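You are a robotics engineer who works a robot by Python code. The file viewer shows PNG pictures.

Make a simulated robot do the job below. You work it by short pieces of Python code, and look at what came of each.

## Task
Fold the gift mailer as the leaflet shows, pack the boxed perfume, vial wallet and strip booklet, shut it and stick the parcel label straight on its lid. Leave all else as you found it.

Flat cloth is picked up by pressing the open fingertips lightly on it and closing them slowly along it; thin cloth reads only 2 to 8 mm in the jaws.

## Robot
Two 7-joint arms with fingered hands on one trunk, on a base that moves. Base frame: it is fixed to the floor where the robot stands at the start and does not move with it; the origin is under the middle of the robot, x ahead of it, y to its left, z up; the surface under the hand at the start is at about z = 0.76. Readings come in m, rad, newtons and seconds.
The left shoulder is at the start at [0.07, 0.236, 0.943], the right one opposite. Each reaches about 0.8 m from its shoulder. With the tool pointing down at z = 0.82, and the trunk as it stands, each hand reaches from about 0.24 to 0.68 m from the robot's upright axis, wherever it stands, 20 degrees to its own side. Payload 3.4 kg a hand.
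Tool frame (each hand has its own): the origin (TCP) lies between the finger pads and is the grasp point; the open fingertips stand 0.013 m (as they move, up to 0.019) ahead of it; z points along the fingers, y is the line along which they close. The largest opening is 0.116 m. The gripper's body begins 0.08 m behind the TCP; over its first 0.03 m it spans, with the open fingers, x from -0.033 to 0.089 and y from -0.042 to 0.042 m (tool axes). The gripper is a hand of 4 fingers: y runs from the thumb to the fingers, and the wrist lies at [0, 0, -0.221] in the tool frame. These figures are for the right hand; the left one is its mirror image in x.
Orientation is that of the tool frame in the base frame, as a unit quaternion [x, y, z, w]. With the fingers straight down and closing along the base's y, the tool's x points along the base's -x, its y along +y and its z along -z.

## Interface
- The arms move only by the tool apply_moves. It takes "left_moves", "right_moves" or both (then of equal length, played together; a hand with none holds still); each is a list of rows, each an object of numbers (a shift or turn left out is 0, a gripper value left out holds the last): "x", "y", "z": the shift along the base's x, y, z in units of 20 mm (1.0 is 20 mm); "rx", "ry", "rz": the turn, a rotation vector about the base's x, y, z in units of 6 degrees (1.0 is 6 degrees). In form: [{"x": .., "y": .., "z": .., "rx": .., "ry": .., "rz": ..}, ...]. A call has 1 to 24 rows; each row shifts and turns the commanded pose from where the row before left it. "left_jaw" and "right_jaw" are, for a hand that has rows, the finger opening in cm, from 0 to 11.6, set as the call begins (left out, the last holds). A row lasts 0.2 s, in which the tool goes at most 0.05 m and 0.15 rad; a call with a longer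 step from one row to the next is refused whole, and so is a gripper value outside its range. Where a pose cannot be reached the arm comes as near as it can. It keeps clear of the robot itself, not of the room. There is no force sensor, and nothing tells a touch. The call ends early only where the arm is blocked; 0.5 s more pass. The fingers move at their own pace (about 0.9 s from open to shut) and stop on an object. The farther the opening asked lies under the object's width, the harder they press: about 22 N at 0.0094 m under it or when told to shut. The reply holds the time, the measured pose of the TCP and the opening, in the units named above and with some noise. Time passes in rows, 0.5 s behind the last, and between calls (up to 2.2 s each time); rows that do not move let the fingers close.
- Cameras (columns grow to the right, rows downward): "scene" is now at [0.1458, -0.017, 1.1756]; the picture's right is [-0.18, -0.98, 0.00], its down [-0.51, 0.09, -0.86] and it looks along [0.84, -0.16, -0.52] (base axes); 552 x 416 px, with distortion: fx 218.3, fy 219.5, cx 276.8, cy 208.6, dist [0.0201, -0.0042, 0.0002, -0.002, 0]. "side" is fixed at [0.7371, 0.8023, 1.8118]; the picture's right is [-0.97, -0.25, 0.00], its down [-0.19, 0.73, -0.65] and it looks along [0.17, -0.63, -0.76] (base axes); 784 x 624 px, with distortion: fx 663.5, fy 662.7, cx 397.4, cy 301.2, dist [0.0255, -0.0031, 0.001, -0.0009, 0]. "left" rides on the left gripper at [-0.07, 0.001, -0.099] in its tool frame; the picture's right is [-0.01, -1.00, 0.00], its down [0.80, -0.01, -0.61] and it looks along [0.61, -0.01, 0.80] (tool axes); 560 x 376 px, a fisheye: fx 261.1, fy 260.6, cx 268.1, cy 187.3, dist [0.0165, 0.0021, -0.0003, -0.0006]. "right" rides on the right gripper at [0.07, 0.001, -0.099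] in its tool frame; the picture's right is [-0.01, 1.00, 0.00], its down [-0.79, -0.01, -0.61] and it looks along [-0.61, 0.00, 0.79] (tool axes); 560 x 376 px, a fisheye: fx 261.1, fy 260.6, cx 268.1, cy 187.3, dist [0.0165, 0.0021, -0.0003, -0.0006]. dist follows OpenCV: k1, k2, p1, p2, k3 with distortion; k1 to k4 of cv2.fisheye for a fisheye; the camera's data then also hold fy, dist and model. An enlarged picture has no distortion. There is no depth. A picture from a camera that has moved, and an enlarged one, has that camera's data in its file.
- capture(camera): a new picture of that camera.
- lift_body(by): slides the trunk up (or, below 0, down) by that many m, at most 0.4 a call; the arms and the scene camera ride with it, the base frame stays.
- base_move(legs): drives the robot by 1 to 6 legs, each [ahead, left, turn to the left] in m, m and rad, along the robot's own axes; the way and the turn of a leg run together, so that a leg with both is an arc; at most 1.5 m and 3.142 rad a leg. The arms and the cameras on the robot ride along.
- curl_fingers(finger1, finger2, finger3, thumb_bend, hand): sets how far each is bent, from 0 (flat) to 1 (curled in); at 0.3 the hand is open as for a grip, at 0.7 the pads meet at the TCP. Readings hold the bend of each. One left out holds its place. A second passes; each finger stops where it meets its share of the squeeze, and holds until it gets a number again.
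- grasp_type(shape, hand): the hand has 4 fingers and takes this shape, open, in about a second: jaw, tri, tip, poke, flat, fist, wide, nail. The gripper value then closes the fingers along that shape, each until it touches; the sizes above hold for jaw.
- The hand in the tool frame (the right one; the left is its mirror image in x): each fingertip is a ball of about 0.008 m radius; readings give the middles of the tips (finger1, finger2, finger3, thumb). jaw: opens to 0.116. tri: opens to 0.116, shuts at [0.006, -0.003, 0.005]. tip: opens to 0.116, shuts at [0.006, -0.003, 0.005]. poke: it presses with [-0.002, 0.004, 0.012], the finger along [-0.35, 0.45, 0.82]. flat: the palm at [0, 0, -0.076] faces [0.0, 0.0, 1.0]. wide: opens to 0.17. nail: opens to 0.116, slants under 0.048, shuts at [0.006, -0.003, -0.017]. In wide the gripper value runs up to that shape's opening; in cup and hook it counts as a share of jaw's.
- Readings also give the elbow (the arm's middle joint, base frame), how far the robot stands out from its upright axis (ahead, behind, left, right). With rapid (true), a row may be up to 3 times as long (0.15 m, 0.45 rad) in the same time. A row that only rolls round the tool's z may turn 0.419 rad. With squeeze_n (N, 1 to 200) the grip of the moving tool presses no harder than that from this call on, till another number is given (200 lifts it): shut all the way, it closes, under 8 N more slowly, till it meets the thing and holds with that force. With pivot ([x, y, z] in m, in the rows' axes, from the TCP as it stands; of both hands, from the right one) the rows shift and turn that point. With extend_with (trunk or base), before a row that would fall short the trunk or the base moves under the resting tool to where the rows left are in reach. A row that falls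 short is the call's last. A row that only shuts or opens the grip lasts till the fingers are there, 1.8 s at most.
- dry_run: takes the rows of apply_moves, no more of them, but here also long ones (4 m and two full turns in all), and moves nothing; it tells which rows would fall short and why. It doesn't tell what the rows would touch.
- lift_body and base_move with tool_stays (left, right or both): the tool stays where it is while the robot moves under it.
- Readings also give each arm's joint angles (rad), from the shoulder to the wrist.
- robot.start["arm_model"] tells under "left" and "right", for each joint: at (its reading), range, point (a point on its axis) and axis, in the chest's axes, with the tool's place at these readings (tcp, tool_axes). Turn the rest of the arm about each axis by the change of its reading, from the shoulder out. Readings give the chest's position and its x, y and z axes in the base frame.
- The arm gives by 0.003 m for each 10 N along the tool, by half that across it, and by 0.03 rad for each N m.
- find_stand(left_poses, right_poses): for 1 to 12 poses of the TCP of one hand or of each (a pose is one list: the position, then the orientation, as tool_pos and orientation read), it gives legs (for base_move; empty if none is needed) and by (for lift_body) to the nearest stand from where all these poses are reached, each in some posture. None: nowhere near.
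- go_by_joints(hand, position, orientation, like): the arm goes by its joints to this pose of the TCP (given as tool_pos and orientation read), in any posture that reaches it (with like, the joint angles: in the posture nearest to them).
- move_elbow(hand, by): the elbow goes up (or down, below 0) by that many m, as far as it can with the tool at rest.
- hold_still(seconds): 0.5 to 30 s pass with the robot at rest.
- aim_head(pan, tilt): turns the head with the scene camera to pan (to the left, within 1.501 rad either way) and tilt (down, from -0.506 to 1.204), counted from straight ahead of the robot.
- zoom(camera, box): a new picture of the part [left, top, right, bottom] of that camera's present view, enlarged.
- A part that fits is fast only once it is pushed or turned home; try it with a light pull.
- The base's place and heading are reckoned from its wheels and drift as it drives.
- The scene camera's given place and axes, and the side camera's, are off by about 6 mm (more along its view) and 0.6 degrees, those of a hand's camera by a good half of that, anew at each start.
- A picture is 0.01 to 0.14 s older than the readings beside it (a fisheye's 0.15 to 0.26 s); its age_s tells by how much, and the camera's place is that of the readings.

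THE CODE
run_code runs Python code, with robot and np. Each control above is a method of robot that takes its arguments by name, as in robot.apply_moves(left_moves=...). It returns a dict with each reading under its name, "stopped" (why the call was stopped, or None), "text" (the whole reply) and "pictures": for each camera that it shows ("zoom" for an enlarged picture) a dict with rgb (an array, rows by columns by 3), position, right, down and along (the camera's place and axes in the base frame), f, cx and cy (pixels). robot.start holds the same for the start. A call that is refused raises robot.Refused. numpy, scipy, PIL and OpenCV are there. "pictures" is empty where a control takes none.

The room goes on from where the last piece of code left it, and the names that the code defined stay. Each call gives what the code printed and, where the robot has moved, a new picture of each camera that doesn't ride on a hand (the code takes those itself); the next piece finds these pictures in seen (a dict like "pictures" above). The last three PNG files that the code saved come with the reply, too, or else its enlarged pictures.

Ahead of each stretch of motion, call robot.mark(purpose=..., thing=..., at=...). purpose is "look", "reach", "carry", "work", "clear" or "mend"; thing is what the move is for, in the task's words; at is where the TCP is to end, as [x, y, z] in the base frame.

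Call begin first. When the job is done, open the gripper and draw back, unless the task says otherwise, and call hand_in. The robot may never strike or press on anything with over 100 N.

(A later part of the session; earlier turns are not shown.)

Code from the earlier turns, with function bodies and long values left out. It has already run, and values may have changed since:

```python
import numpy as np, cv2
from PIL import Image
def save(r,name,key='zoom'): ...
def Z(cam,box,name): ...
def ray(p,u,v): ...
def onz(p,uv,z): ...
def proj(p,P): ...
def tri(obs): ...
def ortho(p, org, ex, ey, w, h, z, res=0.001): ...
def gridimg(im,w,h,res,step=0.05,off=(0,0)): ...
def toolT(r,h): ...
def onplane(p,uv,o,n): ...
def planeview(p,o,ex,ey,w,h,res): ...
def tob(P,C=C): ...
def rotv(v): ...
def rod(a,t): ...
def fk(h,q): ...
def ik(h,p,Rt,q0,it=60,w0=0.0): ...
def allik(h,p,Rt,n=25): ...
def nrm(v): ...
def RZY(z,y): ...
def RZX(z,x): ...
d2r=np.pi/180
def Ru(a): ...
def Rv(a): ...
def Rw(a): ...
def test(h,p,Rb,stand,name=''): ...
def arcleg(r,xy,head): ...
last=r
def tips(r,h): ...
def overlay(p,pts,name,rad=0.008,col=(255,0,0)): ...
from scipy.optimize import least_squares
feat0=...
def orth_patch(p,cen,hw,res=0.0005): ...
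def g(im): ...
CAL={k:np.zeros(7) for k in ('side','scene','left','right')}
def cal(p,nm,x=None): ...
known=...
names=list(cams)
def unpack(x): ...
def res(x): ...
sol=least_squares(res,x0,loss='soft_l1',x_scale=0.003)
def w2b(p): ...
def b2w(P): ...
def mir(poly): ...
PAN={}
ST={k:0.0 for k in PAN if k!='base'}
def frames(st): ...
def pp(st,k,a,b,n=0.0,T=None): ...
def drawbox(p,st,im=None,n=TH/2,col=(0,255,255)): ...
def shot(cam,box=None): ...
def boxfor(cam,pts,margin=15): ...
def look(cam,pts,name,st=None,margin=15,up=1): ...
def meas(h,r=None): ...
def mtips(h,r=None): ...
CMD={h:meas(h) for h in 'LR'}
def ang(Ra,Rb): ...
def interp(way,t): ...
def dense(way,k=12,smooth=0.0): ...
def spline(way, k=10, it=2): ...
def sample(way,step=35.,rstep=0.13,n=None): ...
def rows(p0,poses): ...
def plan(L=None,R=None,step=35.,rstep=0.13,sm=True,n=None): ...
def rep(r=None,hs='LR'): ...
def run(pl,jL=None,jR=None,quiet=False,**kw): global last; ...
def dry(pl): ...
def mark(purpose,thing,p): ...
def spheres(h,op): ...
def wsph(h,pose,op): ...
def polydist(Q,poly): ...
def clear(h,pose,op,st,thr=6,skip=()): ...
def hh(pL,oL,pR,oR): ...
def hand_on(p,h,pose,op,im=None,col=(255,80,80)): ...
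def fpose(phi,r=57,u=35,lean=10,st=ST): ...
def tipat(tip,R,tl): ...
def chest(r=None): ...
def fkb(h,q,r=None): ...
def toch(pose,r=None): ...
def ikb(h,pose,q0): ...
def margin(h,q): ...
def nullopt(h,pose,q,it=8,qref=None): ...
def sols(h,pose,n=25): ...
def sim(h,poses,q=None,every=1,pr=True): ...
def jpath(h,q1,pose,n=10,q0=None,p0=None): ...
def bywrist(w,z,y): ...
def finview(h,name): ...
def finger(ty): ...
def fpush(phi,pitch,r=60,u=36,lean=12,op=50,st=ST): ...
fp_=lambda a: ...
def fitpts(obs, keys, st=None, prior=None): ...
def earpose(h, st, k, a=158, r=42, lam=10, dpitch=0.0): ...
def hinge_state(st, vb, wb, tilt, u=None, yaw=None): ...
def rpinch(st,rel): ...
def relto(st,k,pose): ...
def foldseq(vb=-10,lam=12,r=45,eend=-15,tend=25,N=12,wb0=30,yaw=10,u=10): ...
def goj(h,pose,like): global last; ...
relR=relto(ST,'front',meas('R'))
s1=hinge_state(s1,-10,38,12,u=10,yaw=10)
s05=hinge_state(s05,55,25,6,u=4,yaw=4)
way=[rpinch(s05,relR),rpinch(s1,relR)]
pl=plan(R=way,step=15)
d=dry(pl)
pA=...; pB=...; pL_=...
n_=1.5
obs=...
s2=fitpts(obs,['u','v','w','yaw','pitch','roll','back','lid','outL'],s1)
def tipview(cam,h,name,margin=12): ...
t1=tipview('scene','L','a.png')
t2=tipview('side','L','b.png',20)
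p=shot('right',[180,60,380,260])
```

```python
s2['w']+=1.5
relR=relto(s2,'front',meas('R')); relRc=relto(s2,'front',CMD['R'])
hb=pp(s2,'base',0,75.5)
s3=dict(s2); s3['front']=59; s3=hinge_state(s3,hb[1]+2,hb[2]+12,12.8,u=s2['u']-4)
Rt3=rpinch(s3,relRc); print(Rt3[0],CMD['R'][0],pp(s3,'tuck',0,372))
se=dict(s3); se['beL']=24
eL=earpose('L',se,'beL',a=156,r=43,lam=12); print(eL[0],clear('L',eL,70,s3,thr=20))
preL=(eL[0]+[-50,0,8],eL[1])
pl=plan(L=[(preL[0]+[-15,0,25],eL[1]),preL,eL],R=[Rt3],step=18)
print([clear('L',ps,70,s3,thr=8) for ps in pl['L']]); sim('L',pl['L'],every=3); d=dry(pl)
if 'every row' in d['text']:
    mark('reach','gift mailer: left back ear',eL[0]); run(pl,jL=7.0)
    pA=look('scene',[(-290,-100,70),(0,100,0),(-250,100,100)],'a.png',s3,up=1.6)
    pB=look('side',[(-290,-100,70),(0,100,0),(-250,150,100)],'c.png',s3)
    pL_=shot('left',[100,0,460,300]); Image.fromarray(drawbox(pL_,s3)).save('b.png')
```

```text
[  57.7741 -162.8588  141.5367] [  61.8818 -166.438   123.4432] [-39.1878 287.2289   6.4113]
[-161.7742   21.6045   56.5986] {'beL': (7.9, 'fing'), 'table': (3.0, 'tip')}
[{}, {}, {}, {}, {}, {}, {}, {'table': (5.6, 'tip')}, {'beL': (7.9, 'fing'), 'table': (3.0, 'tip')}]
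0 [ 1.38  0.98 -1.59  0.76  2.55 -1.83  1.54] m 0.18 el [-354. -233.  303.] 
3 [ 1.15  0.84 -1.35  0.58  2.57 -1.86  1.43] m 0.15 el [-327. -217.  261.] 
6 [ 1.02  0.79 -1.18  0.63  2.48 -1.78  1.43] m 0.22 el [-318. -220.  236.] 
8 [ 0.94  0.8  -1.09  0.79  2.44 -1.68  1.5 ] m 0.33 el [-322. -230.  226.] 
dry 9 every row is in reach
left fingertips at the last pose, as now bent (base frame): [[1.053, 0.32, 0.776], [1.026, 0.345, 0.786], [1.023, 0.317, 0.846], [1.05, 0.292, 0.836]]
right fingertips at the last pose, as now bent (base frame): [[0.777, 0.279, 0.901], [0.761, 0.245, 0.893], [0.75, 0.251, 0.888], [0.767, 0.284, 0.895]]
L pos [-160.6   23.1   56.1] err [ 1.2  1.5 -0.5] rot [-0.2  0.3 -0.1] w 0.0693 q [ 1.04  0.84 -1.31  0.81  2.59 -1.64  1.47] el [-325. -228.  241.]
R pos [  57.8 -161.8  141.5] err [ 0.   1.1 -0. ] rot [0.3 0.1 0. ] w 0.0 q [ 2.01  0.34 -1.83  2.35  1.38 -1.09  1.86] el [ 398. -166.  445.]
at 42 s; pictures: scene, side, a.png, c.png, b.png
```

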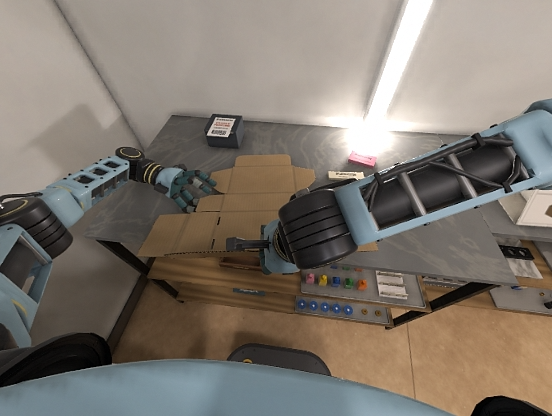

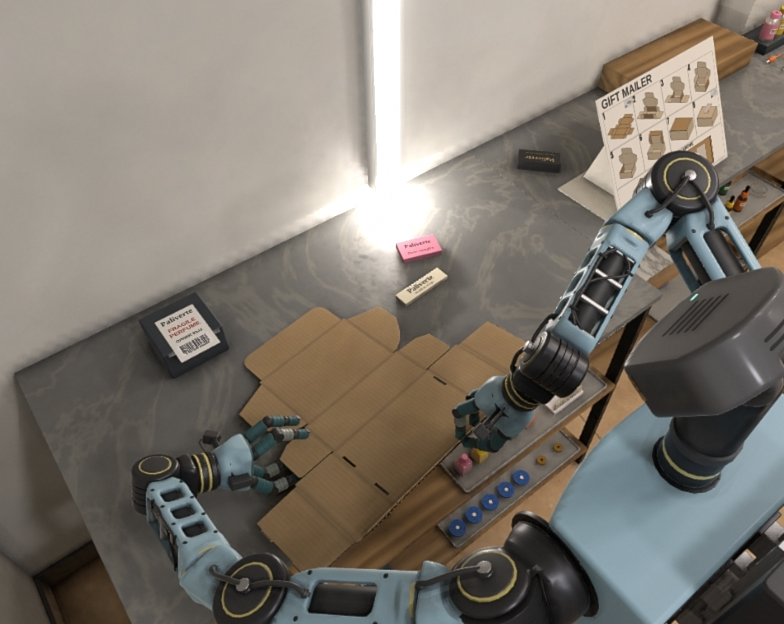

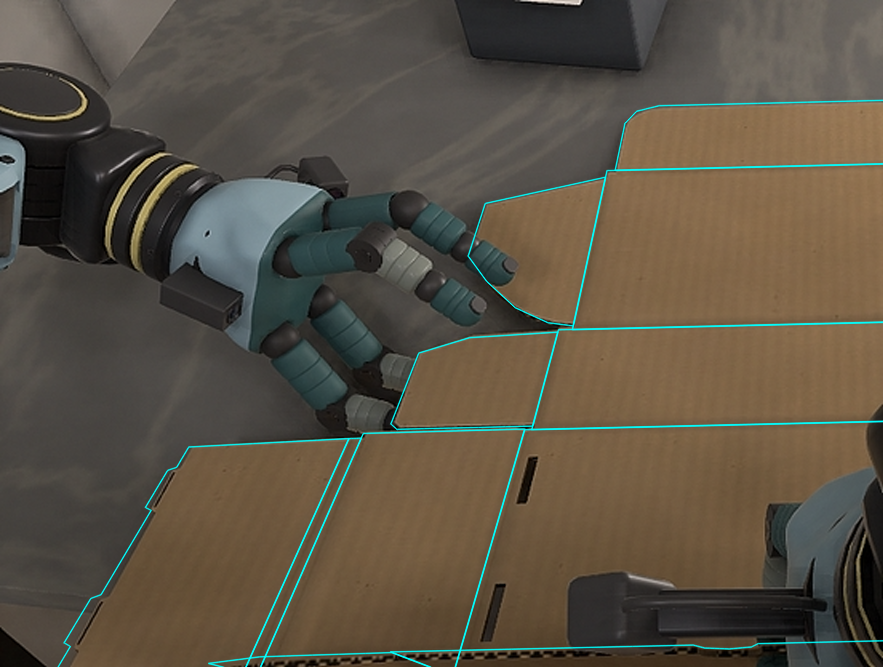

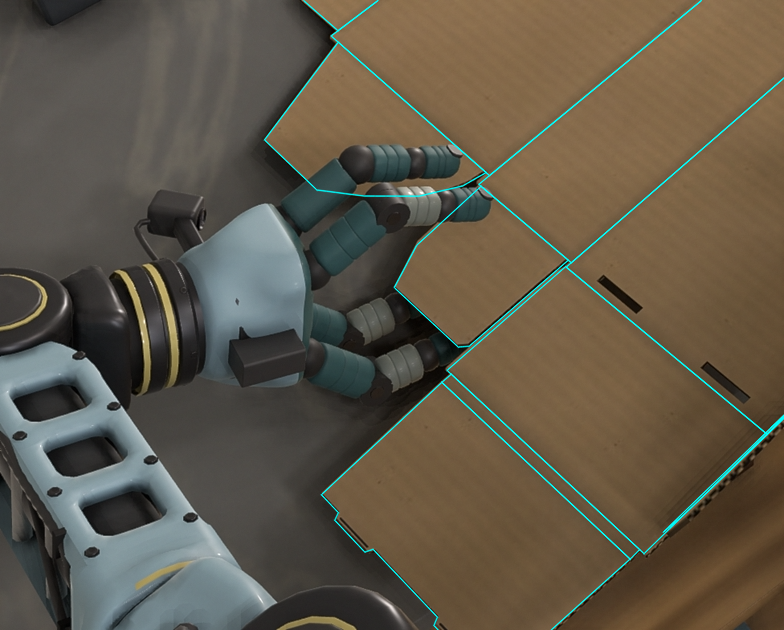

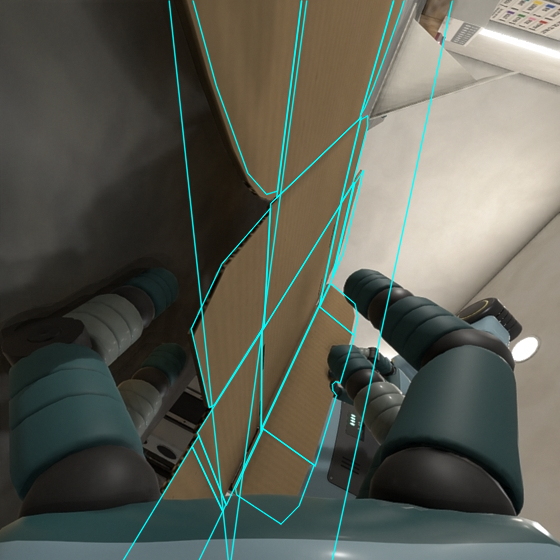

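```python
mark('reach','gift mailer: left back ear',CMD['L'][0])
run({'L':[CMD['L']]},jL=0,squeeze_n=16); print(last['left_fingertips']); rep(hs='R')
pA=look('scene',[(-290,-100,70),(0,100,0),(-250,100,100)],'a.png',se,up=1.6)
pB=look('side',[(-290,-100,70),(0,100,0),(-250,150,100)],'c.png',se)
pL_=shot('left',[100,0,460,300]); Image.fromarray(pL_['rgb']).save('b.png')
```

```text
L pos [-160.2   22.8   55.9] err [ 1.6  1.2 -0.7] rot [-0.1 -0.3 -0.1] w 0.0004 q [ 1.03  0.83 -1.3   0.81  2.59 -1.64  1.46] el [-323. -231.  238.]
[[-0.0192, 0.0112, 0.004], [0.0197, 0.0133, 0.0026], [0.0188, -0.0002, 0.0007], [-0.0196, -0.0032, 0.0037]]
R pos [  57.8 -161.5  141.5] err [-0.   1.3 -0. ] rot [ 0.3  0.1 -0.1] w 0.0 q [ 2.01  0.35 -1.83  2.35  1.38 -1.09  1.86] el [ 396. -165.  445.]
at 45 s; pictures: scene, side, a.png, c.png, b.png
```

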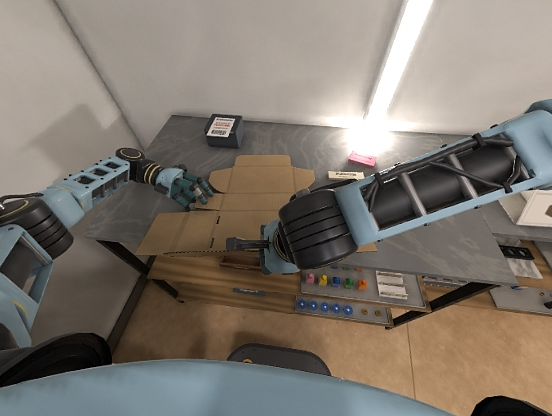

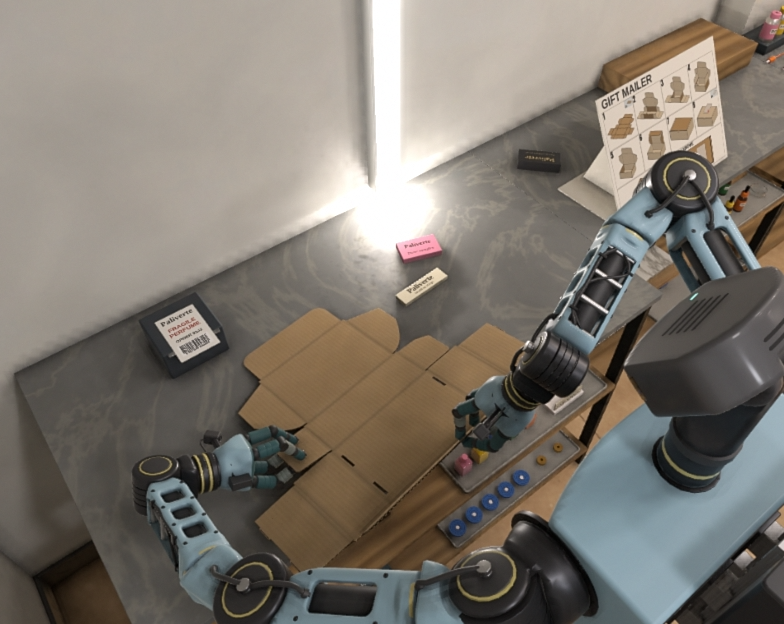

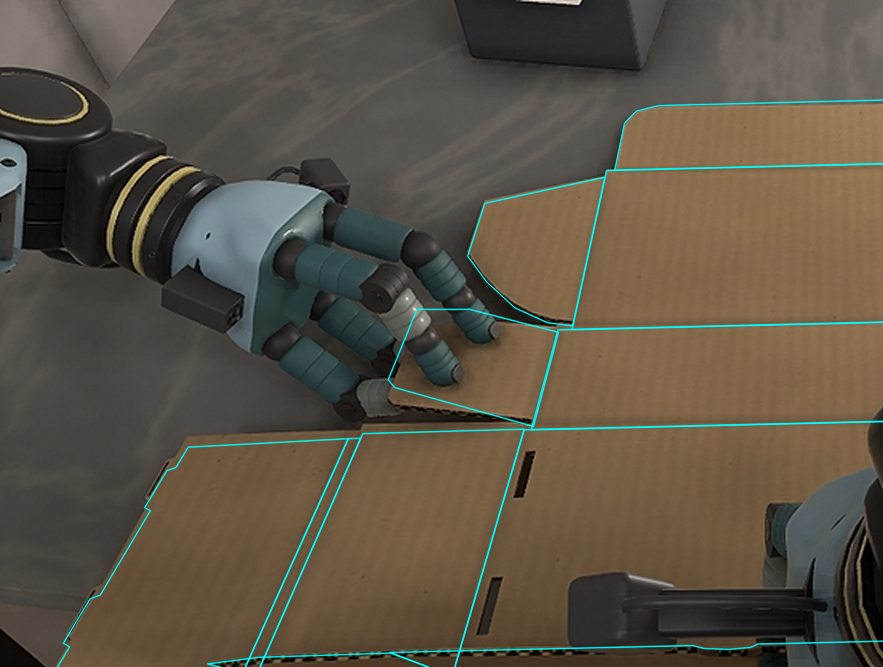

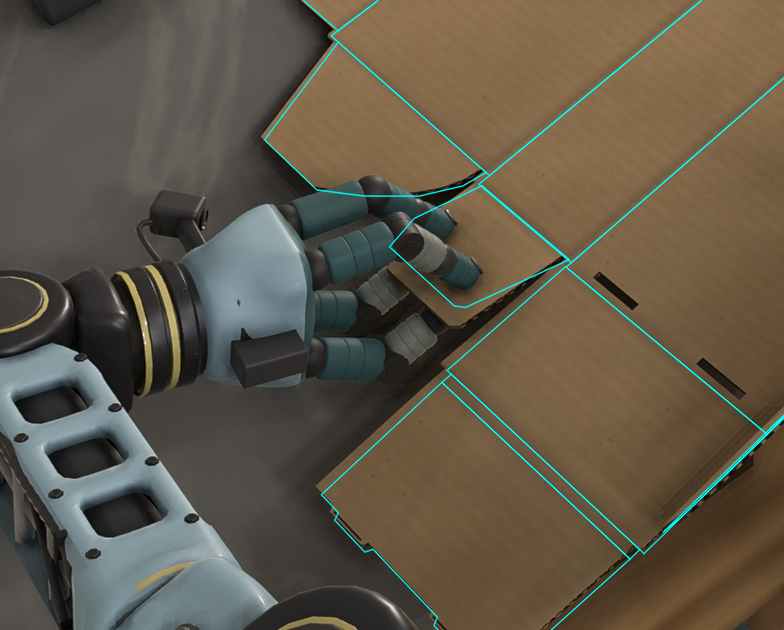

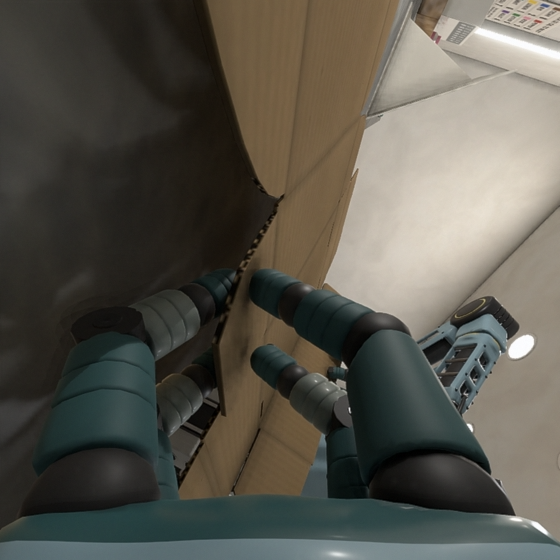

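```python
obs=[(pB,(452,328),'beL',-183,79,n_),(pB,(389,267),'beL',-184,137,n_),(pB,(616,290),'base',-110.5,40.5,n_),(pB,(720,377),'base',-110.5,-38.5,n_),(pB,(316,487),'inL',-279,69.5,n_),(pB,(261,137),'wL',-175,269,n_),(pB,(329,34),'lid',-106,300,n_),
(pA,(524,474),'base',-110.5,40.5,n_),(pA,(490,605),'base',-110.5,-38.5,n_),(pA,(187,437),'inL',-279,69.5,n_),(pA,(392,402),'beL',-183,79,n_),(pA,(485,201),'wL',-175,269,n_)]
s4=fitpts(obs,['u','v','w','yaw','pitch','roll','back','lid','beL'],s3,prior=np.array([.3,.3,.3,1,1,1,.3,.3,.01]))
def tipmid(h): return mtips(h).mean(0)
Re,te=frames(s4)['beL']; print('L tips in ear frame',((mtips('L')-te)@Re).round(1))
for f in (56,58,60): 
    s4['front']=f; Re,te=frames(s4)['front']; print(f,'R tips in front frame',((tipmid('R')-te)@Re).round(1),(ang(relR[1],relto(s4,'front',meas('R'))[1])/d2r).round(1))
print(relto(s4,'beL',meas('L')))
```

```text
{'u': 10.0, 'v': -73.8, 'w': 62.2, 'yaw': 7.7, 'pitch': -12.4, 'roll': -0.2, 'back': -0.2, 'lid': 5.3, 'beL': 10.1} res [ 1.6 -0.4 -1.3  0.3 -0.3  0.2  0.1  0.   0.1 -0.1  0.5 -0.1 -0.   0.1  0.4 -0.2 -0.2 -0.6  0.5  0.4 -1.8  0.2  0.5 -0.2]
L tips in ear frame [[-153.   135.5   -1.4]
 [-162.7   97.8   -2.2]
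 [-161.3   98.7   11.4]
 [-150.   135.7   12.7]]
56 R tips in front frame [  34.6 -136.1    5.6] [-3.2 -0.3 -0.8]
58 R tips in front frame [  34.6 -136.2    3.5] [-1.2 -0.3 -0.8]
60 R tips in front frame [  34.6 -136.3    1.4] [ 0.8 -0.3 -0.8]
(array([-158.222 ,  117.2894,   10.8966]), array([[-0.2022, -0.221 ,  0.9541],
       [-0.979 ,  0.0218, -0.2025],
       [ 0.0239, -0.975 , -0.2208]]))
at 45 s; pictures: none, as the robot has not moved
```

```python
def raw(p,nm):
    # undo cal()
    x=CAL[nm]; A2=np.stack([p['right'],p['down'],p['along']],1); A=A2@rotv(x[:3]).T; q=dict(p)
    q['right'],q['down'],q['along']=A[:,0],A[:,1],A[:,2]; q['position']=p['position']-A@x[3:6]; q['f']=p['f']/(1+x[6]); q['fy']=p['fy']/(1+x[6]); return q
tw=w2b(np.array([0,0,0.]))
t1r,t2r=raw(t1,'scene'),raw(t2,'side')
# tip places at the time of t1,t2 (from their old projections)
old1=[[274.0,250.0],[203.0,311.0],[284.0,157.0],[353.0,103.0]]; old2=[[316.0,395.0],[385.0,494.0],[469.0,222.0],[398.0,134.0]]
Pt=[tri([(t1,a),(t2,b)])[0] for a,b in zip(old1,old2)]
new1=[(274,251),(203,312),(283,159),(353,106)]; new2=[(314,396),(381,494),(465,226),(397,131)]
known+= [('scene',t1r,P_,uv) for P_,uv in zip(Pt,new1)]+[('side',t2r,P_,uv) for P_,uv in zip(Pt,new2)]
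pAr,pBr=raw(pA,'scene'),raw(pB,'side')
def res2(x): 
    r_=res(x); r_[-1]=(x[28]-0.7615)/0.0004; return r_
sol=least_squares(res2,sol.x,loss='soft_l1',x_scale=0.003); cs,zt,fp=unpack(sol.x); print(zt,np.sqrt((res2(sol.x)**2).mean())); print(cs)
M,_=cv2.estimateAffinePartial2D((np.array(list(feat0.values()))).astype(np.float32),fp.astype(np.float32)*1000); print(np.hypot(M[0,0],M[1,0]),b2w([M[0,2]/1000,M[1,2]/1000,zt]))
for n in names: CAL[n]=cs[n].copy()
pA,pB=cal(pAr,'scene'),cal(pBr,'side'); WT=2.5
obs=[((pA if o[0]['rgb'].shape==pA['rgb'].shape else pB),)+o[1:] for o in obs]
s4=fitpts(obs,['u','v','w','yaw','pitch','roll','back','lid','beL'],s4,prior=np.array([.1,.1,.1,1,1,1,.3,.3,.01]))
Re,te=frames(s4)['beL']; print('L tips in ear frame',((mtips('L')-te)@Re).round(1))
for f in (58,60): 
    s4['front']=f; Re,te=frames(s4)['front']; print(f,'R tips in front frame',((tipmid('R')-te)@Re).round(1),(ang(relR[1],relto(s4,'front',meas('R'))[1])/d2r).round(1))
```

```text
0.7613721473327023 0.4776918397255294
{'side': array([-0.0014,  0.0047,  0.0059, -0.0061, -0.0015,  0.0059,  0.0006]), 'scene': array([-0.0043,  0.0004, -0.0034,  0.0032,  0.0032, -0.0111, -0.0004]), 'right': array([ 0.0006,  0.0009, -0.0059, -0.0003, -0.0005, -0.0054, -0.0003]), 'left': array([-0.0044, -0.0059, -0.0008, -0.003 ,  0.0072,  0.0028,  0.0011])}
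0.996303451390154 [ 0.082  -1.0731  5.3721]
{'u': 10.5, 'v': -74.4, 'w': 62.9, 'yaw': 7.7, 'pitch': -12.5, 'roll': -0.0, 'back': -0.9, 'lid': 6.5, 'beL': 10.1} res [ 1.4 -0.5 -1.4  0.5 -0.1  0.2  0.4  0.1 -0.3 -0.1  0.1 -0.1 -0.3  0.1  0.7  0.1  0.  -0.3  0.3  0.2 -1.6  0.1  0.8 -0. ]
L tips in ear frame [[-153.4  136.3   -1.7]
 [-163.    98.5   -3. ]
 [-161.7   99.3   10.6]
 [-150.5  136.3   12.5]]
58 R tips in front frame [  34.  -135.4    3.9] [-1.1 -0.4 -1. ]
60 R tips in front frame [  34.  -135.5    1.8] [ 0.9 -0.4 -1. ]
at 45 s; pictures: none, as the robot has not moved
```

```python
def both(cam,pts,name,st,hs='L',margin=10,up=1.4):
    p=look(cam,pts,None,None,margin,up); im=drawbox(p,st) if st else p['rgb'].copy()
    for h in hs:
        Q=w2b(mtips(h)); uv=proj(p,Q)
        for q,(a,b) in zip(Q,uv):
            dd=(q-p['position'])@p['along']
            if dd>0 and abs(a)<4000 and abs(b)<4000: cv2.circle(im,(int(a*16),int(b*16)),int(p['f']*0.008/dd*16),(255,0,0),1,cv2.LINE_AA,4)
    Image.fromarray(im).save(name); return p
pts=[pp(s4,'beL',-184,78),pp(s4,'beL',-184,150),pp(s4,'beL',-110,150),pp(s4,'beL',-110,78)]
qa=both('scene',pts,'a.png',s4); qb=both('side',pts,'b.png',s4,up=1,margin=20); qc=both('left',pts,'c.png',s4,up=1.2,margin=30)
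```

```text
at 45 s; pictures: a.png, b.png, c.png
```

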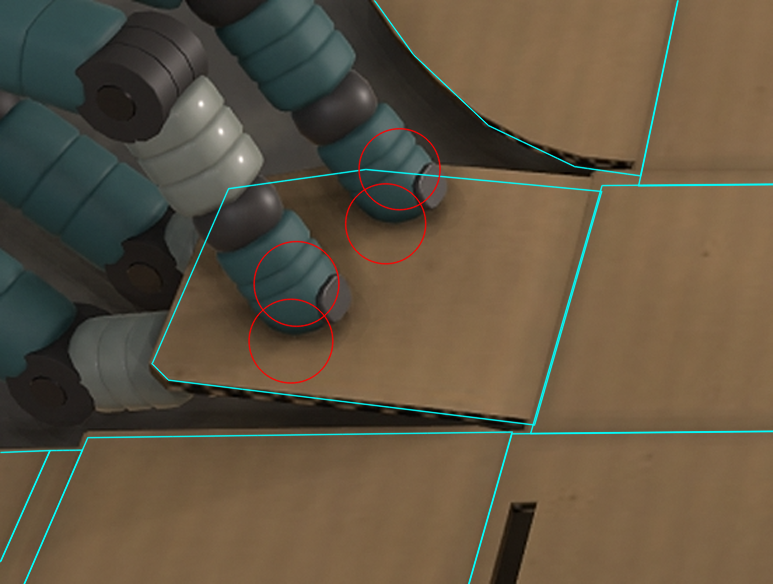

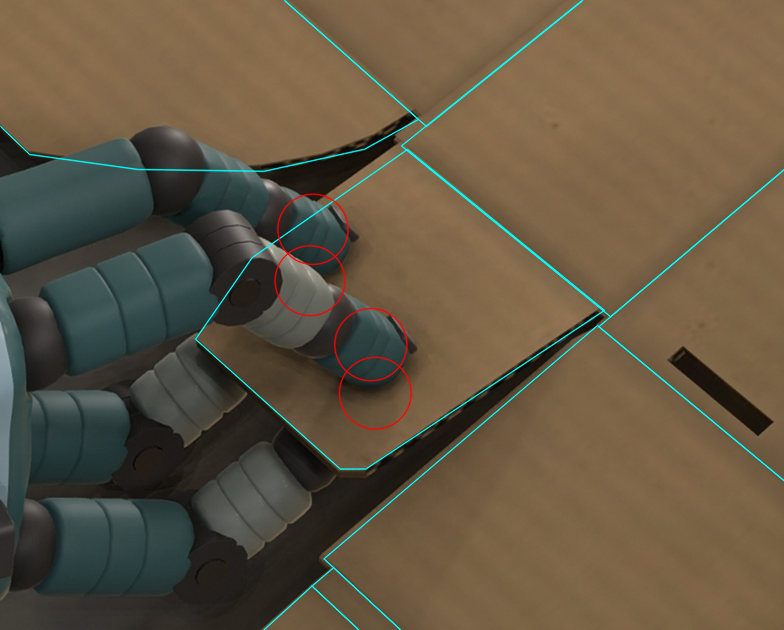

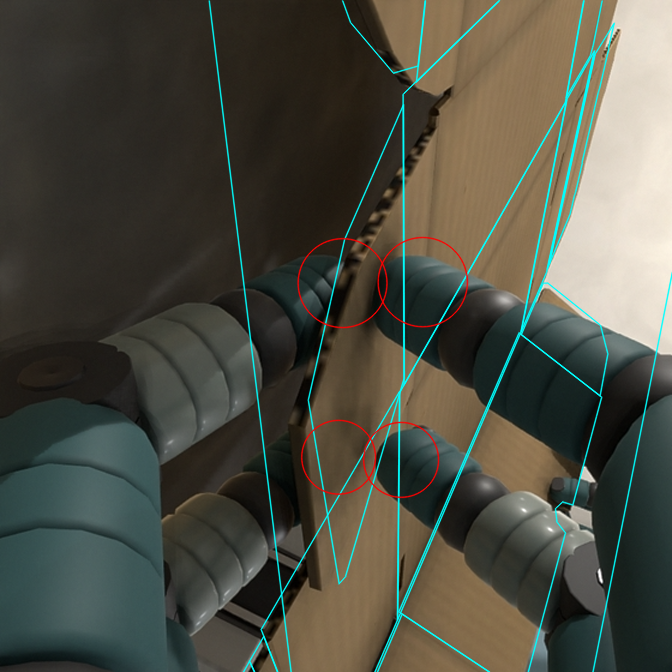

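```python
s4['w']+=3.0; s4['beL']=7.5; s4['front']=60
relRc=relto(s4,'front',CMD['R']); print(relRc[0])
relL0=relto(s4,'beL',CMD['L']); print(relL0[0])
hb0=pp(s4,'base',0,75.5); print(hb0)
Rear=RZY([np.cos(12*d2r),-np.sin(12*d2r),0],[0,0,-1])
def lrel(dp,tl):
    R=Rv(dp)@Rear; return np.array([-157,117.5,0])-R@np.array(tl),R
print(lrel(16,[0,5,3])[0],(ang(lrel(16,[0,5,3])[1],relL0[1])/d2r).round(1))
def backstate(phi):
    x=phi/138.; s=dict(s4); s['back']=phi; s['lid']=np.interp(x,[0,0.2],[6,0]); s['beL']=np.interp(x,[0,0.5,1],[7.5,2,-4]); s['front']=np.interp(x,[0,0.3,0.7,1],[60,66,66,58])
    return hinge_state(s,np.interp(x,[0,1],[hb0[1],-8]),np.interp(x,[0,0.25,1],[hb0[2],hb0[2]-5,22]),np.interp(x,[0,1],[12.5,24]))
def backposes(phi):
    s=backstate(phi); x=phi/138.; Re,te=frames(s)['beL']
    b=lrel(np.interp(x,[0,0.5,1],[16,2,-12]),[0,np.interp(x,[0,0.5,1],[5,1,-2]),4])
    k=min(1,x/0.25); rl=interp([relL0,b],k)
    return s,(Re@rl[0]+te,Re@rl[1]),rpinch(s,relRc)
phis=np.linspace(0,138,24)[1:]; bs=[backposes(a) for a in phis]
for s,a,b in bs[::3]+bs[-1:]: print(round(s['back']),a[0].round(0),clear('L',a,3,s,skip=('beL',)),b[0].round(0),clear('R',b,3,s,skip=('front',)),pp(s,'tuck',0,372).round(0))
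sim('L',[b[1] for b in bs],every=4); sim('R',[b[2] for b in bs],every=6)
dry({'L':[b[1] for b in bs],'R':[b[2] for b in bs]})
```

```text
[  35.046  -136.7621   -1.8773]
[-159.5376  117.492     9.6925]
[ 0.6336 -1.3438 51.1198]
[-158.4426  118.1237    5.6152] [ 2.2 -0.6  0.2]
6 [-162.   20.   59.] {} [  58. -161.  143.] {} [-39. 291.  32.]
24 [-162.   16.   65.] {} [  57. -157.  145.] {} [-38. 287. 100.]
42 [-163.   11.   69.] {} [  56. -153.  146.] {} [-35. 261. 174.]
60 [-162.    3.   72.] {} [  56. -151.  146.] {} [-28. 212. 240.]
78 [-161.   -6.   74.] {} [  56. -149.  146.] {} [-20. 146. 290.]
96 [-160.  -16.   73.] {} [  55. -147.  146.] {} [ -9.  68. 319.]
114 [-158.  -27.   70.] {'spL': (5.2, 'fing'), 'inL': (5.1, 'fing')} [  56. -148.  145.] {} [  2. -17. 324.]
132 [-156.  -38.   66.] {'outL': (-1.0, 'fing'), 'spL': (-3.1, 'fing'), 'inL': (-3.5, 'fing')} [  56. -150.  144.] {} [  14. -101.  305.]
138 [-156.  -41.   64.] {'outL': (-3.2, 'fing'), 'spL': (-4.9, 'fing'), 'inL': (-5.9, 'fing')} [  56. -150.  144.] {} [  17. -128.  293.]
0 [ 0.99  0.89 -1.23  0.91  2.55 -1.58  1.41] m 0.31 el [-338. -240.  238.] 
4 [ 0.76  0.98 -0.95  1.11  2.51 -1.46  1.11] m 0.35 el [-357. -276.  224.] 
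8 [ 0.55  0.97 -0.69  1.18  2.47 -1.45  0.75] m 0.39 el [-358. -299.  204.] 
12 [ 0.41  0.92 -0.47  1.22  2.39 -1.5   0.39] m 0.47 el [-351. -312.  184.] 
16 [ 0.34  0.86 -0.34  1.24  2.29 -1.58  0.03] m 0.43 el [-344. -318.  171.] 
20 [ 0.28  0.86 -0.27  1.32  2.21 -1.6  -0.32] m 0.41 el [-344. -328.  167.] 
22 [ 0.24  0.88 -0.24  1.38  2.16 -1.57 -0.49] m 0.43 el [-348. -335.  168.] 
0 [ 1.98  0.36 -1.81  2.32  1.41 -1.1   1.81] m 0.19 el [ 400. -162.  437.] 
6 [ 1.86  0.4  -1.72  2.2   1.57 -1.18  1.62] m 0.32 el [ 409. -155.  408.] 
12 [ 1.8   0.4  -1.67  2.15  1.61 -1.23  1.56] m 0.37 el [ 410. -152.  393.] 
18 [ 1.77  0.4  -1.65  2.15  1.58 -1.25  1.57] m 0.37 el [ 411. -150.  386.] 
22 [ 1.77  0.4  -1.65  2.19  1.52 -1.25  1.61] m 0.32 el [ 411. -150.  386.] 
dry 23 every row is in reach
left fingertips at the last pose, as now bent (base frame): [[0.984, 0.347, 0.839], [1.004, 0.344, 0.807], [0.997, 0.354, 0.803], [0.976, 0.356, 0.834]]
right fingertips at the last pose, as now bent (base frame): [[0.789, 0.272, 0.901], [0.771, 0.24, 0.893], [0.76, 0.246, 0.891], [0.778, 0.279, 0.898]]
at 45 s; pictures: scene, side
```

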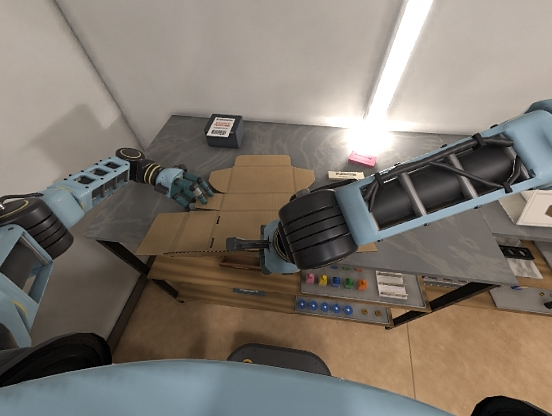

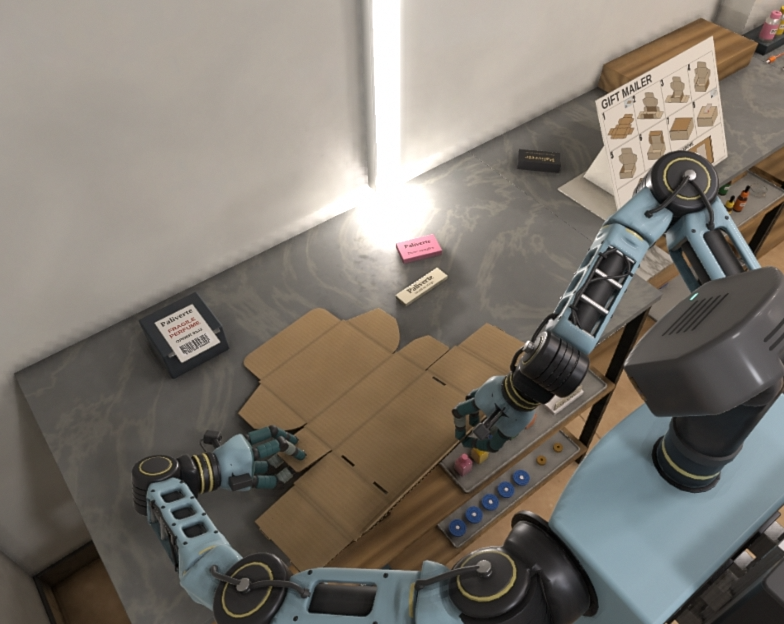

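```python
k=16
mark('work','gift mailer: back wall',bs[k-1][1][0])
run({'L':[b[1] for b in bs[:k]],'R':[b[2] for b in bs[:k]]}); s=bs[k-1][0]
print(s['back'],last['left_fingertips'],last['right_fingertips'])
def allpts(st): 
    T=frames(st); return [pp(st,k,a,b,0,T) for k in PAN for a,b in PAN[k][3]]
pA=look('scene',allpts(s),'a.png',s,up=1.6,margin=8)
pB=look('side',allpts(s),'c.png',s)
Image.fromarray(np.vstack([shot('left')['rgb'],shot('right')['rgb']])).save('b.png')
```

```text
L pos [-161.   -15.4   73.9] err [-1.   0.8  0.9] rot [-0.6 -0.3  0.2] w 0.0003 q [ 0.45  0.99 -0.62  1.24  2.51 -1.47  0.03] el [-359. -315.  201.]
R pos [  54.4 -148.9  144.6] err [-1.  -1.9 -1.1] rot [ 0.2 -0.1  0.1] w 0.0 q [ 1.92  0.38 -1.77  2.13  1.7  -1.12  1.54] el [ 405. -156.  421.]
96.0 [[-0.0189, 0.0136, 0.0044], [0.0193, 0.0121, 0.0032], [0.0194, -0.0029, 0.0021], [-0.0192, 0.0007, 0.0031]] [[0.0187, 0.0077, 0.0035], [-0.0191, 0.007, 0.0039], [-0.0188, -0.0062, 0.0032], [0.019, -0.0046, 0.005]]
at 49 s; pictures: scene, side, a.png, c.png, b.png
```

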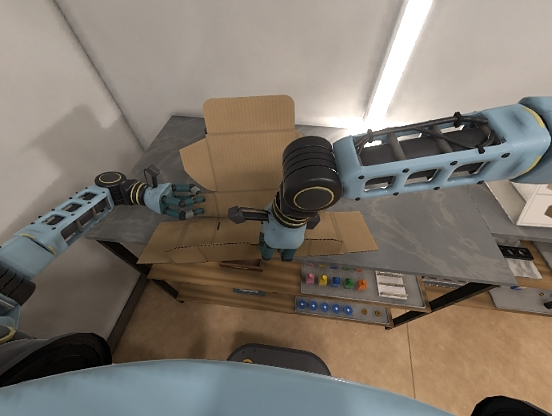

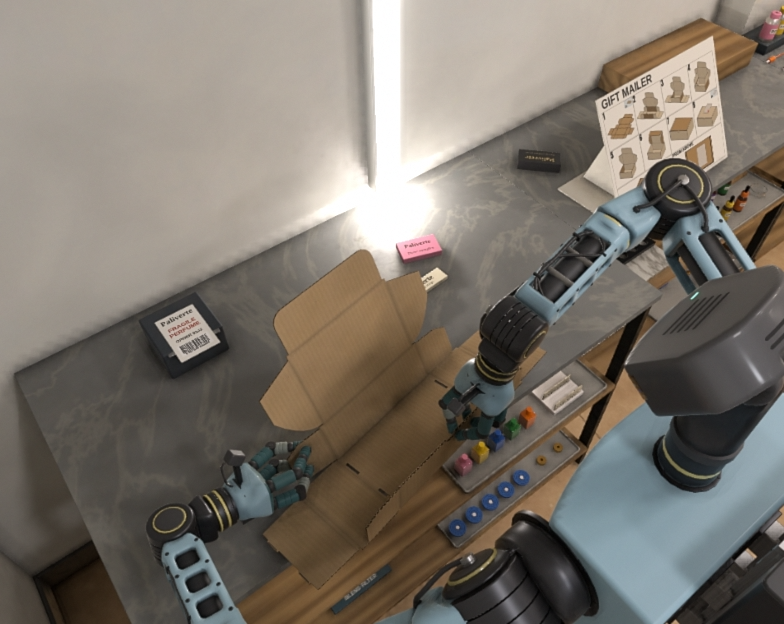

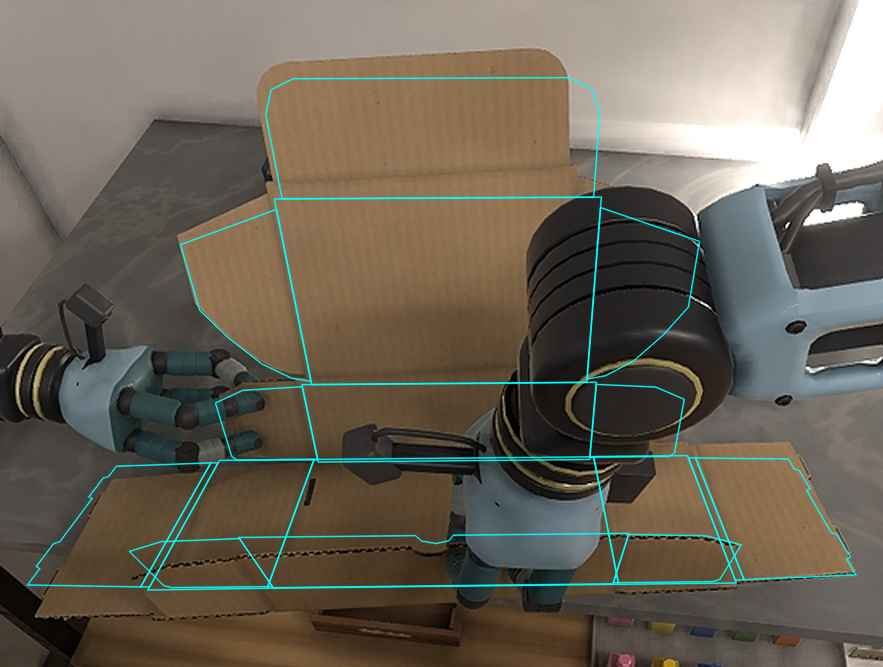

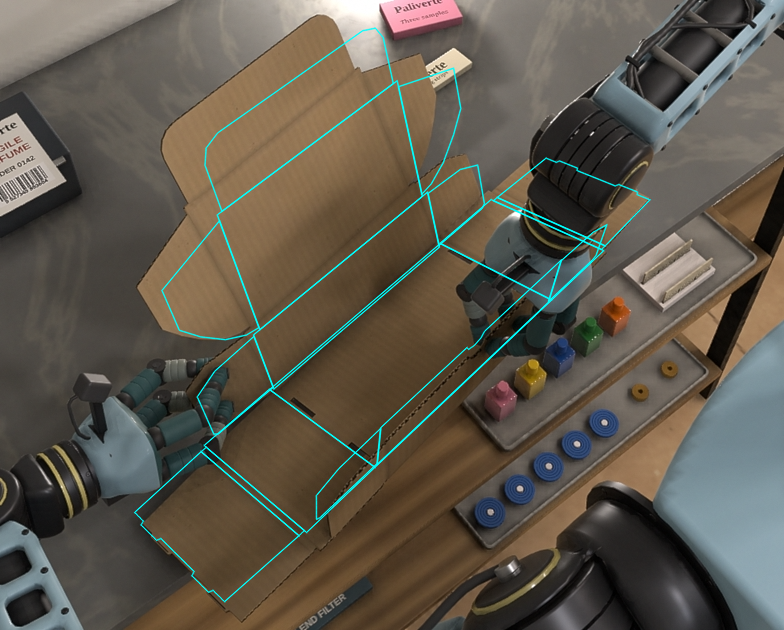

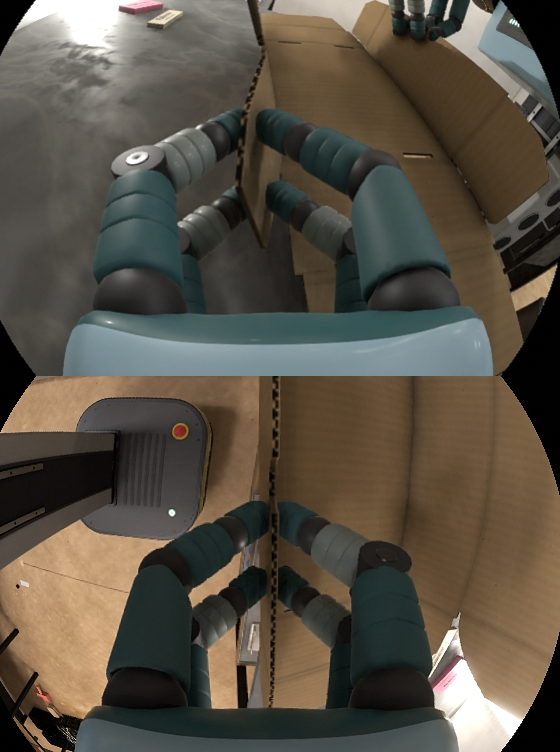

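```python
obs=[(pA,(267,184),'lid',-106,300,n_),(pA,(577,165),'lid',106,300,n_),(pA,(177,238),'wL',-175,269,n_),(pA,(197,305),'wL',-175,219,n_),(pA,(310,492),'base',-110.5,40.5,n_),(pA,(35,617),'inL',-279,-69,n_),(pA,(792,443),'inR',279,69.5,n_),(pA,(856,573),'inR',279,-69,n_),(pA,(131,578),'feL',-184,-135,0),
(pB,(357,69),'lid',106,300,n_),(pB,(189,207),'lid',-106,300,n_),(pB,(137,287),'wL',-175,269,n_),(pB,(163,331),'wL',-175,219,n_),(pB,(421,54),'wR',175,269,n_),(pB,(303,408),'base',-110.5,40.5,n_),(pB,(243,621),'inL',-279,-69,n_),(pB,(139,528),'inL',-279,69.5,n_),(pB,(333,546),'feL',-183,-79,0)]
s5=fitpts(obs,['u','v','w','yaw','pitch','roll','back','lid','front','outL','outR'],s)
print({k:round(s[k],1) for k in ['u','v','w','yaw','pitch','roll','back','lid','front']})
Re,te=frames(s5)['front']; print('R tips in front frame',((mtips('R')-te)@Re).round(1),(ang(relRc[1],relto(s5,'front',meas('R'))[1])/d2r).round(1))
for e in (0,-5,-10):
    s5['beL']=e; Re,te=frames(s5)['beL']; print(e,((mtips('L')-te)@Re).round(1).tolist())
s5['beL']=0
Image.fromarray(drawbox(pA,s5)).save('a.png'); Image.fromarray(drawbox(pB,s5)).save('b.png'); p=shot('left'); Image.fromarray(drawbox(p,s5)).save('c.png')
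```

```text
{'u': 10.9, 'v': -83.0, 'w': 55.2, 'yaw': 8.9, 'pitch': -13.5, 'roll': -2.2, 'back': 80.6, 'lid': -2.4, 'front': 79.2, 'outL': 0.4, 'outR': 0.4} res [-0.   0.2  0.5  1.5  0.3 -1.6 -1.5 -0.3 -0.3  1.5 -1.6  1.9 -1.3 -0.8  1.   0.9  1.7  0.8  2.4 -0.7 -3.8  1.9 -0.2  1.1 -0.3 -0.4 -0.3  0.3 -0.4  0.7 -1.2
  2.   2.3 -3.5 -0.7 -5.2]
{'u': 10.5, 'v': np.float64(-76.1), 'w': np.float64(56.7), 'yaw': 7.7, 'pitch': np.float64(-20.5), 'roll': -0.0, 'back': np.float64(96.0), 'lid': np.float64(0.0), 'front': np.float64(66.0)}
R tips in front frame [[  16.2 -147.     5.2]
 [  52.7 -137.1    6.4]
 [  52.7 -135.8   -6.8]
 [  15.6 -143.7   -6.7]] [6.3 1.6 2. ]
0 [[-147.8, 140.0, -14.2], [-158.4, 103.5, -18.5], [-160.8, 101.8, -3.7], [-150.1, 139.0, -1.5]]
-5 [[-148.9, 140.0, -11.2], [-159.9, 103.5, -14.5], [-160.9, 101.8, 0.4], [-150.0, 139.0, 1.7]]
-10 [[-149.7, 140.0, -8.1], [-161.0, 103.5, -10.4], [-160.7, 101.8, 4.5], [-149.8, 139.0, 4.9]]
at 49 s; pictures: a.png, b.png, c.png
```

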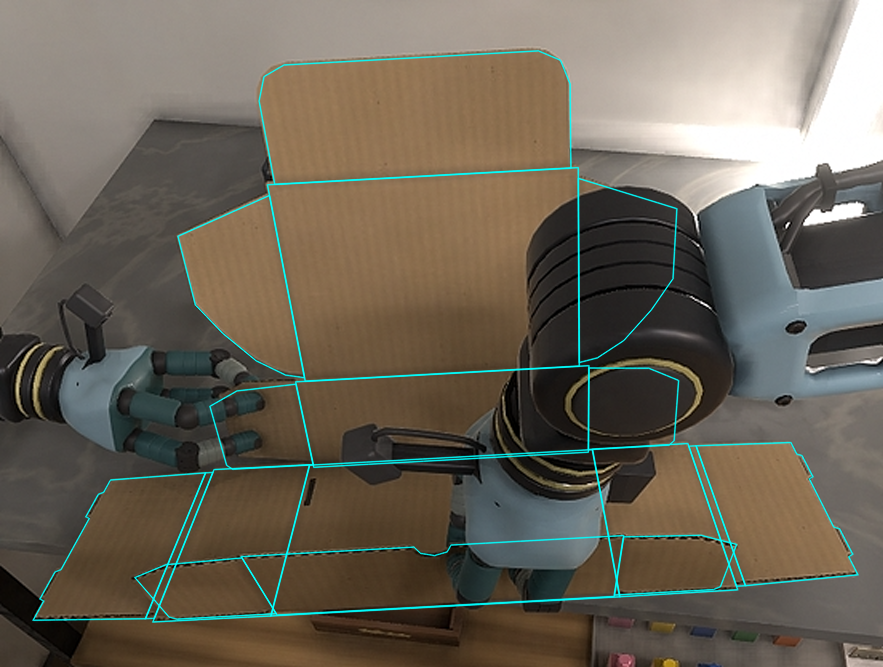

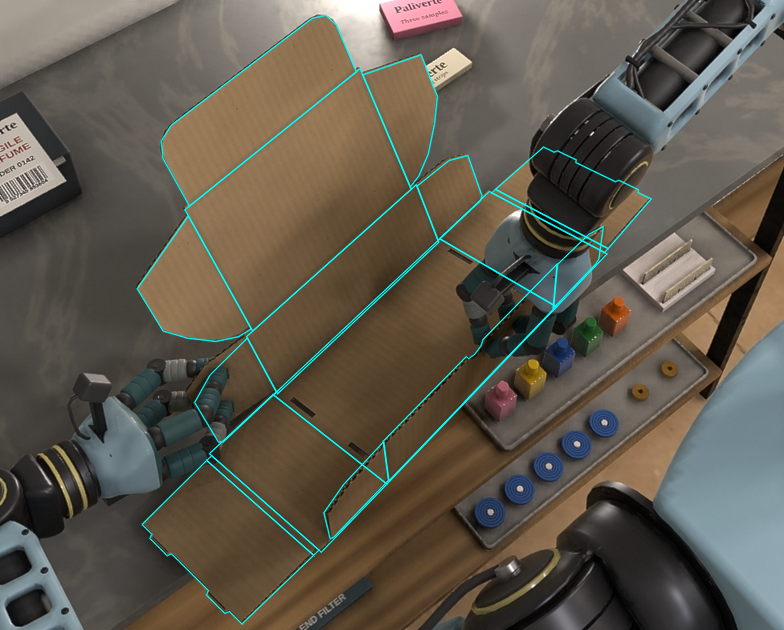

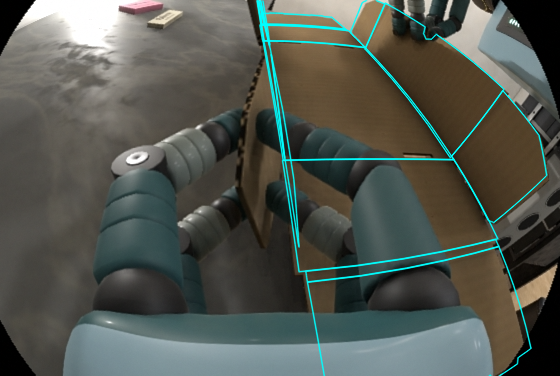

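```python
s5['beL']=-12.
relL5=relto(s5,'beL',CMD['L']); relR5=relto(s5,'front',CMD['R']); print(relL5[0],relR5[0])
tmL=np.array([0,5.9,3.2]); tp5=relL5[0]+relL5[1]@tmL; print(tp5)
sT=dict(s5); sT.update(u=10,v=-50,w=WT,yaw=8,pitch=0,roll=0,lid=0,outL=0,outR=0,back=88,front=72)
def Lback(st,dp=0):
    Re,te=frames(st)['beL']; Rb=frames(st)['back'][0]
    R=rod(Rb[:,0],(st['back']-80)*0.10*d2r)@Re@Rv(dp)@relL5[1]
    tp=np.array([tp5[0],tp5[1],0]); return Re@tp+te-R@tmL,R
def mix(a,b,t): return {k:a[k]+(b[k]-a[k])*t for k in a}
down=[mix(s5,sT,t) for t in np.linspace(0,1,8)[1:]]
pl1={'L':[Lback(s) for s in down],'R':[rpinch(s,relR5) for s in down]}
print(pl1['L'][0][0],CMD['L'][0],pl1['R'][-1][0])
ov=[]
for a in np.linspace(88,137,10)[1:]:
    s=dict(sT); s['back']=a; s['beL']=np.interp(a,[88,137],[-12,-14]); ov.append(s)
def fopen(st,pitch,r=54,u=34,lean=12):
    s=dict(st); Rf,t=frames(s)['front']; s['front']=pitch; Rt=frames(s)['front'][0]@Rw(lean)@RZY([0,1,0],[0,0,1])
    return tipat(Rf@np.array([u,-75.5-r,0])+t,Rt,[0,0,5])
Rend=fopen(sT,55)
pl2={'L':[Lback(s,np.interp(s['back'],[88,137],[0,-14])) for s in ov],'R':[interp([pl1['R'][-1],Rend],min(1,(i+1)/5)) for i in range(len(ov))]}
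for s,a,b in zip(ov,pl2['L'],pl2['R']): print(round(s['back']),a[0].round(0),clear('L',a,3,s,skip=('beL',)),b[0].round(0),clear('R',b,30,s))
sim('L',pl1['L']+pl2['L'],every=3); dry({h:pl1[h]+pl2[h] for h in 'LR'})
```

```text
[-156.6915  120.0772    5.8142] [  36.6367 -145.619    -0.3857]
[-154.3501  120.0895   -0.4761]
[-159.5816  -12.6954   69.9447] [-159.9437  -16.1991   73.0469] [  59.8544 -141.4868   70.568 ]
93 [-156.    3.   49.] {} [  59. -141.   68.] {}
99 [-156.   -1.   48.] {} [  59. -141.   66.] {}
104 [-155.   -5.   48.] {} [  59. -140.   64.] {}
110 [-155.   -8.   47.] {} [  58. -140.   62.] {}
115 [-155.  -12.   46.] {'outL': (5.3, 'fing'), 'spL': (4.0, 'fing'), 'inL': (4.0, 'fing')} [  58. -139.   59.] {}
121 [-154.  -16.   44.] {'outL': (3.7, 'fing'), 'spL': (1.9, 'fing'), 'inL': (1.8, 'fing')} [  58. -139.   59.] {}
126 [-154.  -19.   43.] {'outL': (2.5, 'fing'), 'spL': (0.0, 'fing'), 'inL': (-0.2, 'fing'), 'table': (5.3, 'fing')} [  58. -139.   59.] {}
132 [-153.  -22.   40.] {'outL': (0.9, 'fing'), 'spL': (-1.5, 'fing'), 'inL': (-1.9, 'fing'), 'table': (3.6, 'fing')} [  58. -139.   59.] {}
137 [-153.  -26.   38.] {'outL': (-0.5, 'fing'), 'spL': (-2.6, 'fing'), 'inL': (-3.4, 'fing'), 'table': (2.1, 'fing')} [  58. -139.   59.] {}
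0 [ 0.45  0.96 -0.59  1.22  2.46 -1.48 -0.01] m 0.40 el [-357. -311.  196.] 
3 [ 0.43  0.9  -0.5   1.19  2.34 -1.48 -0.14] m 0.52 el [-347. -308.  183.] 
6 [ 0.41  0.85 -0.43  1.18  2.25 -1.47 -0.27] m 0.53 el [-339. -306.  173.] 
9 [ 0.32  0.85 -0.34  1.26  2.18 -1.47 -0.55] m 0.54 el [-340. -320.  168.] 
12 [ 0.23  0.86 -0.25  1.38  2.12 -1.43 -0.82] m 0.58 el [-345. -337.  165.] 
15 [ 0.1   0.88 -0.16  1.52  2.04 -1.34 -1.08] m 0.66 el [-350. -360.  164.] 
dry 16 every row is in reach
left fingertips at the last pose, as now bent (base frame): [[0.984, 0.339, 0.812], [1.017, 0.331, 0.794], [1.014, 0.339, 0.783], [0.982, 0.347, 0.801]]
right fingertips at the last pose, as now bent (base frame): [[0.795, 0.264, 0.82], [0.779, 0.23, 0.813], [0.77, 0.236, 0.806], [0.786, 0.27, 0.812]]
at 49 s; pictures: scene, side
```

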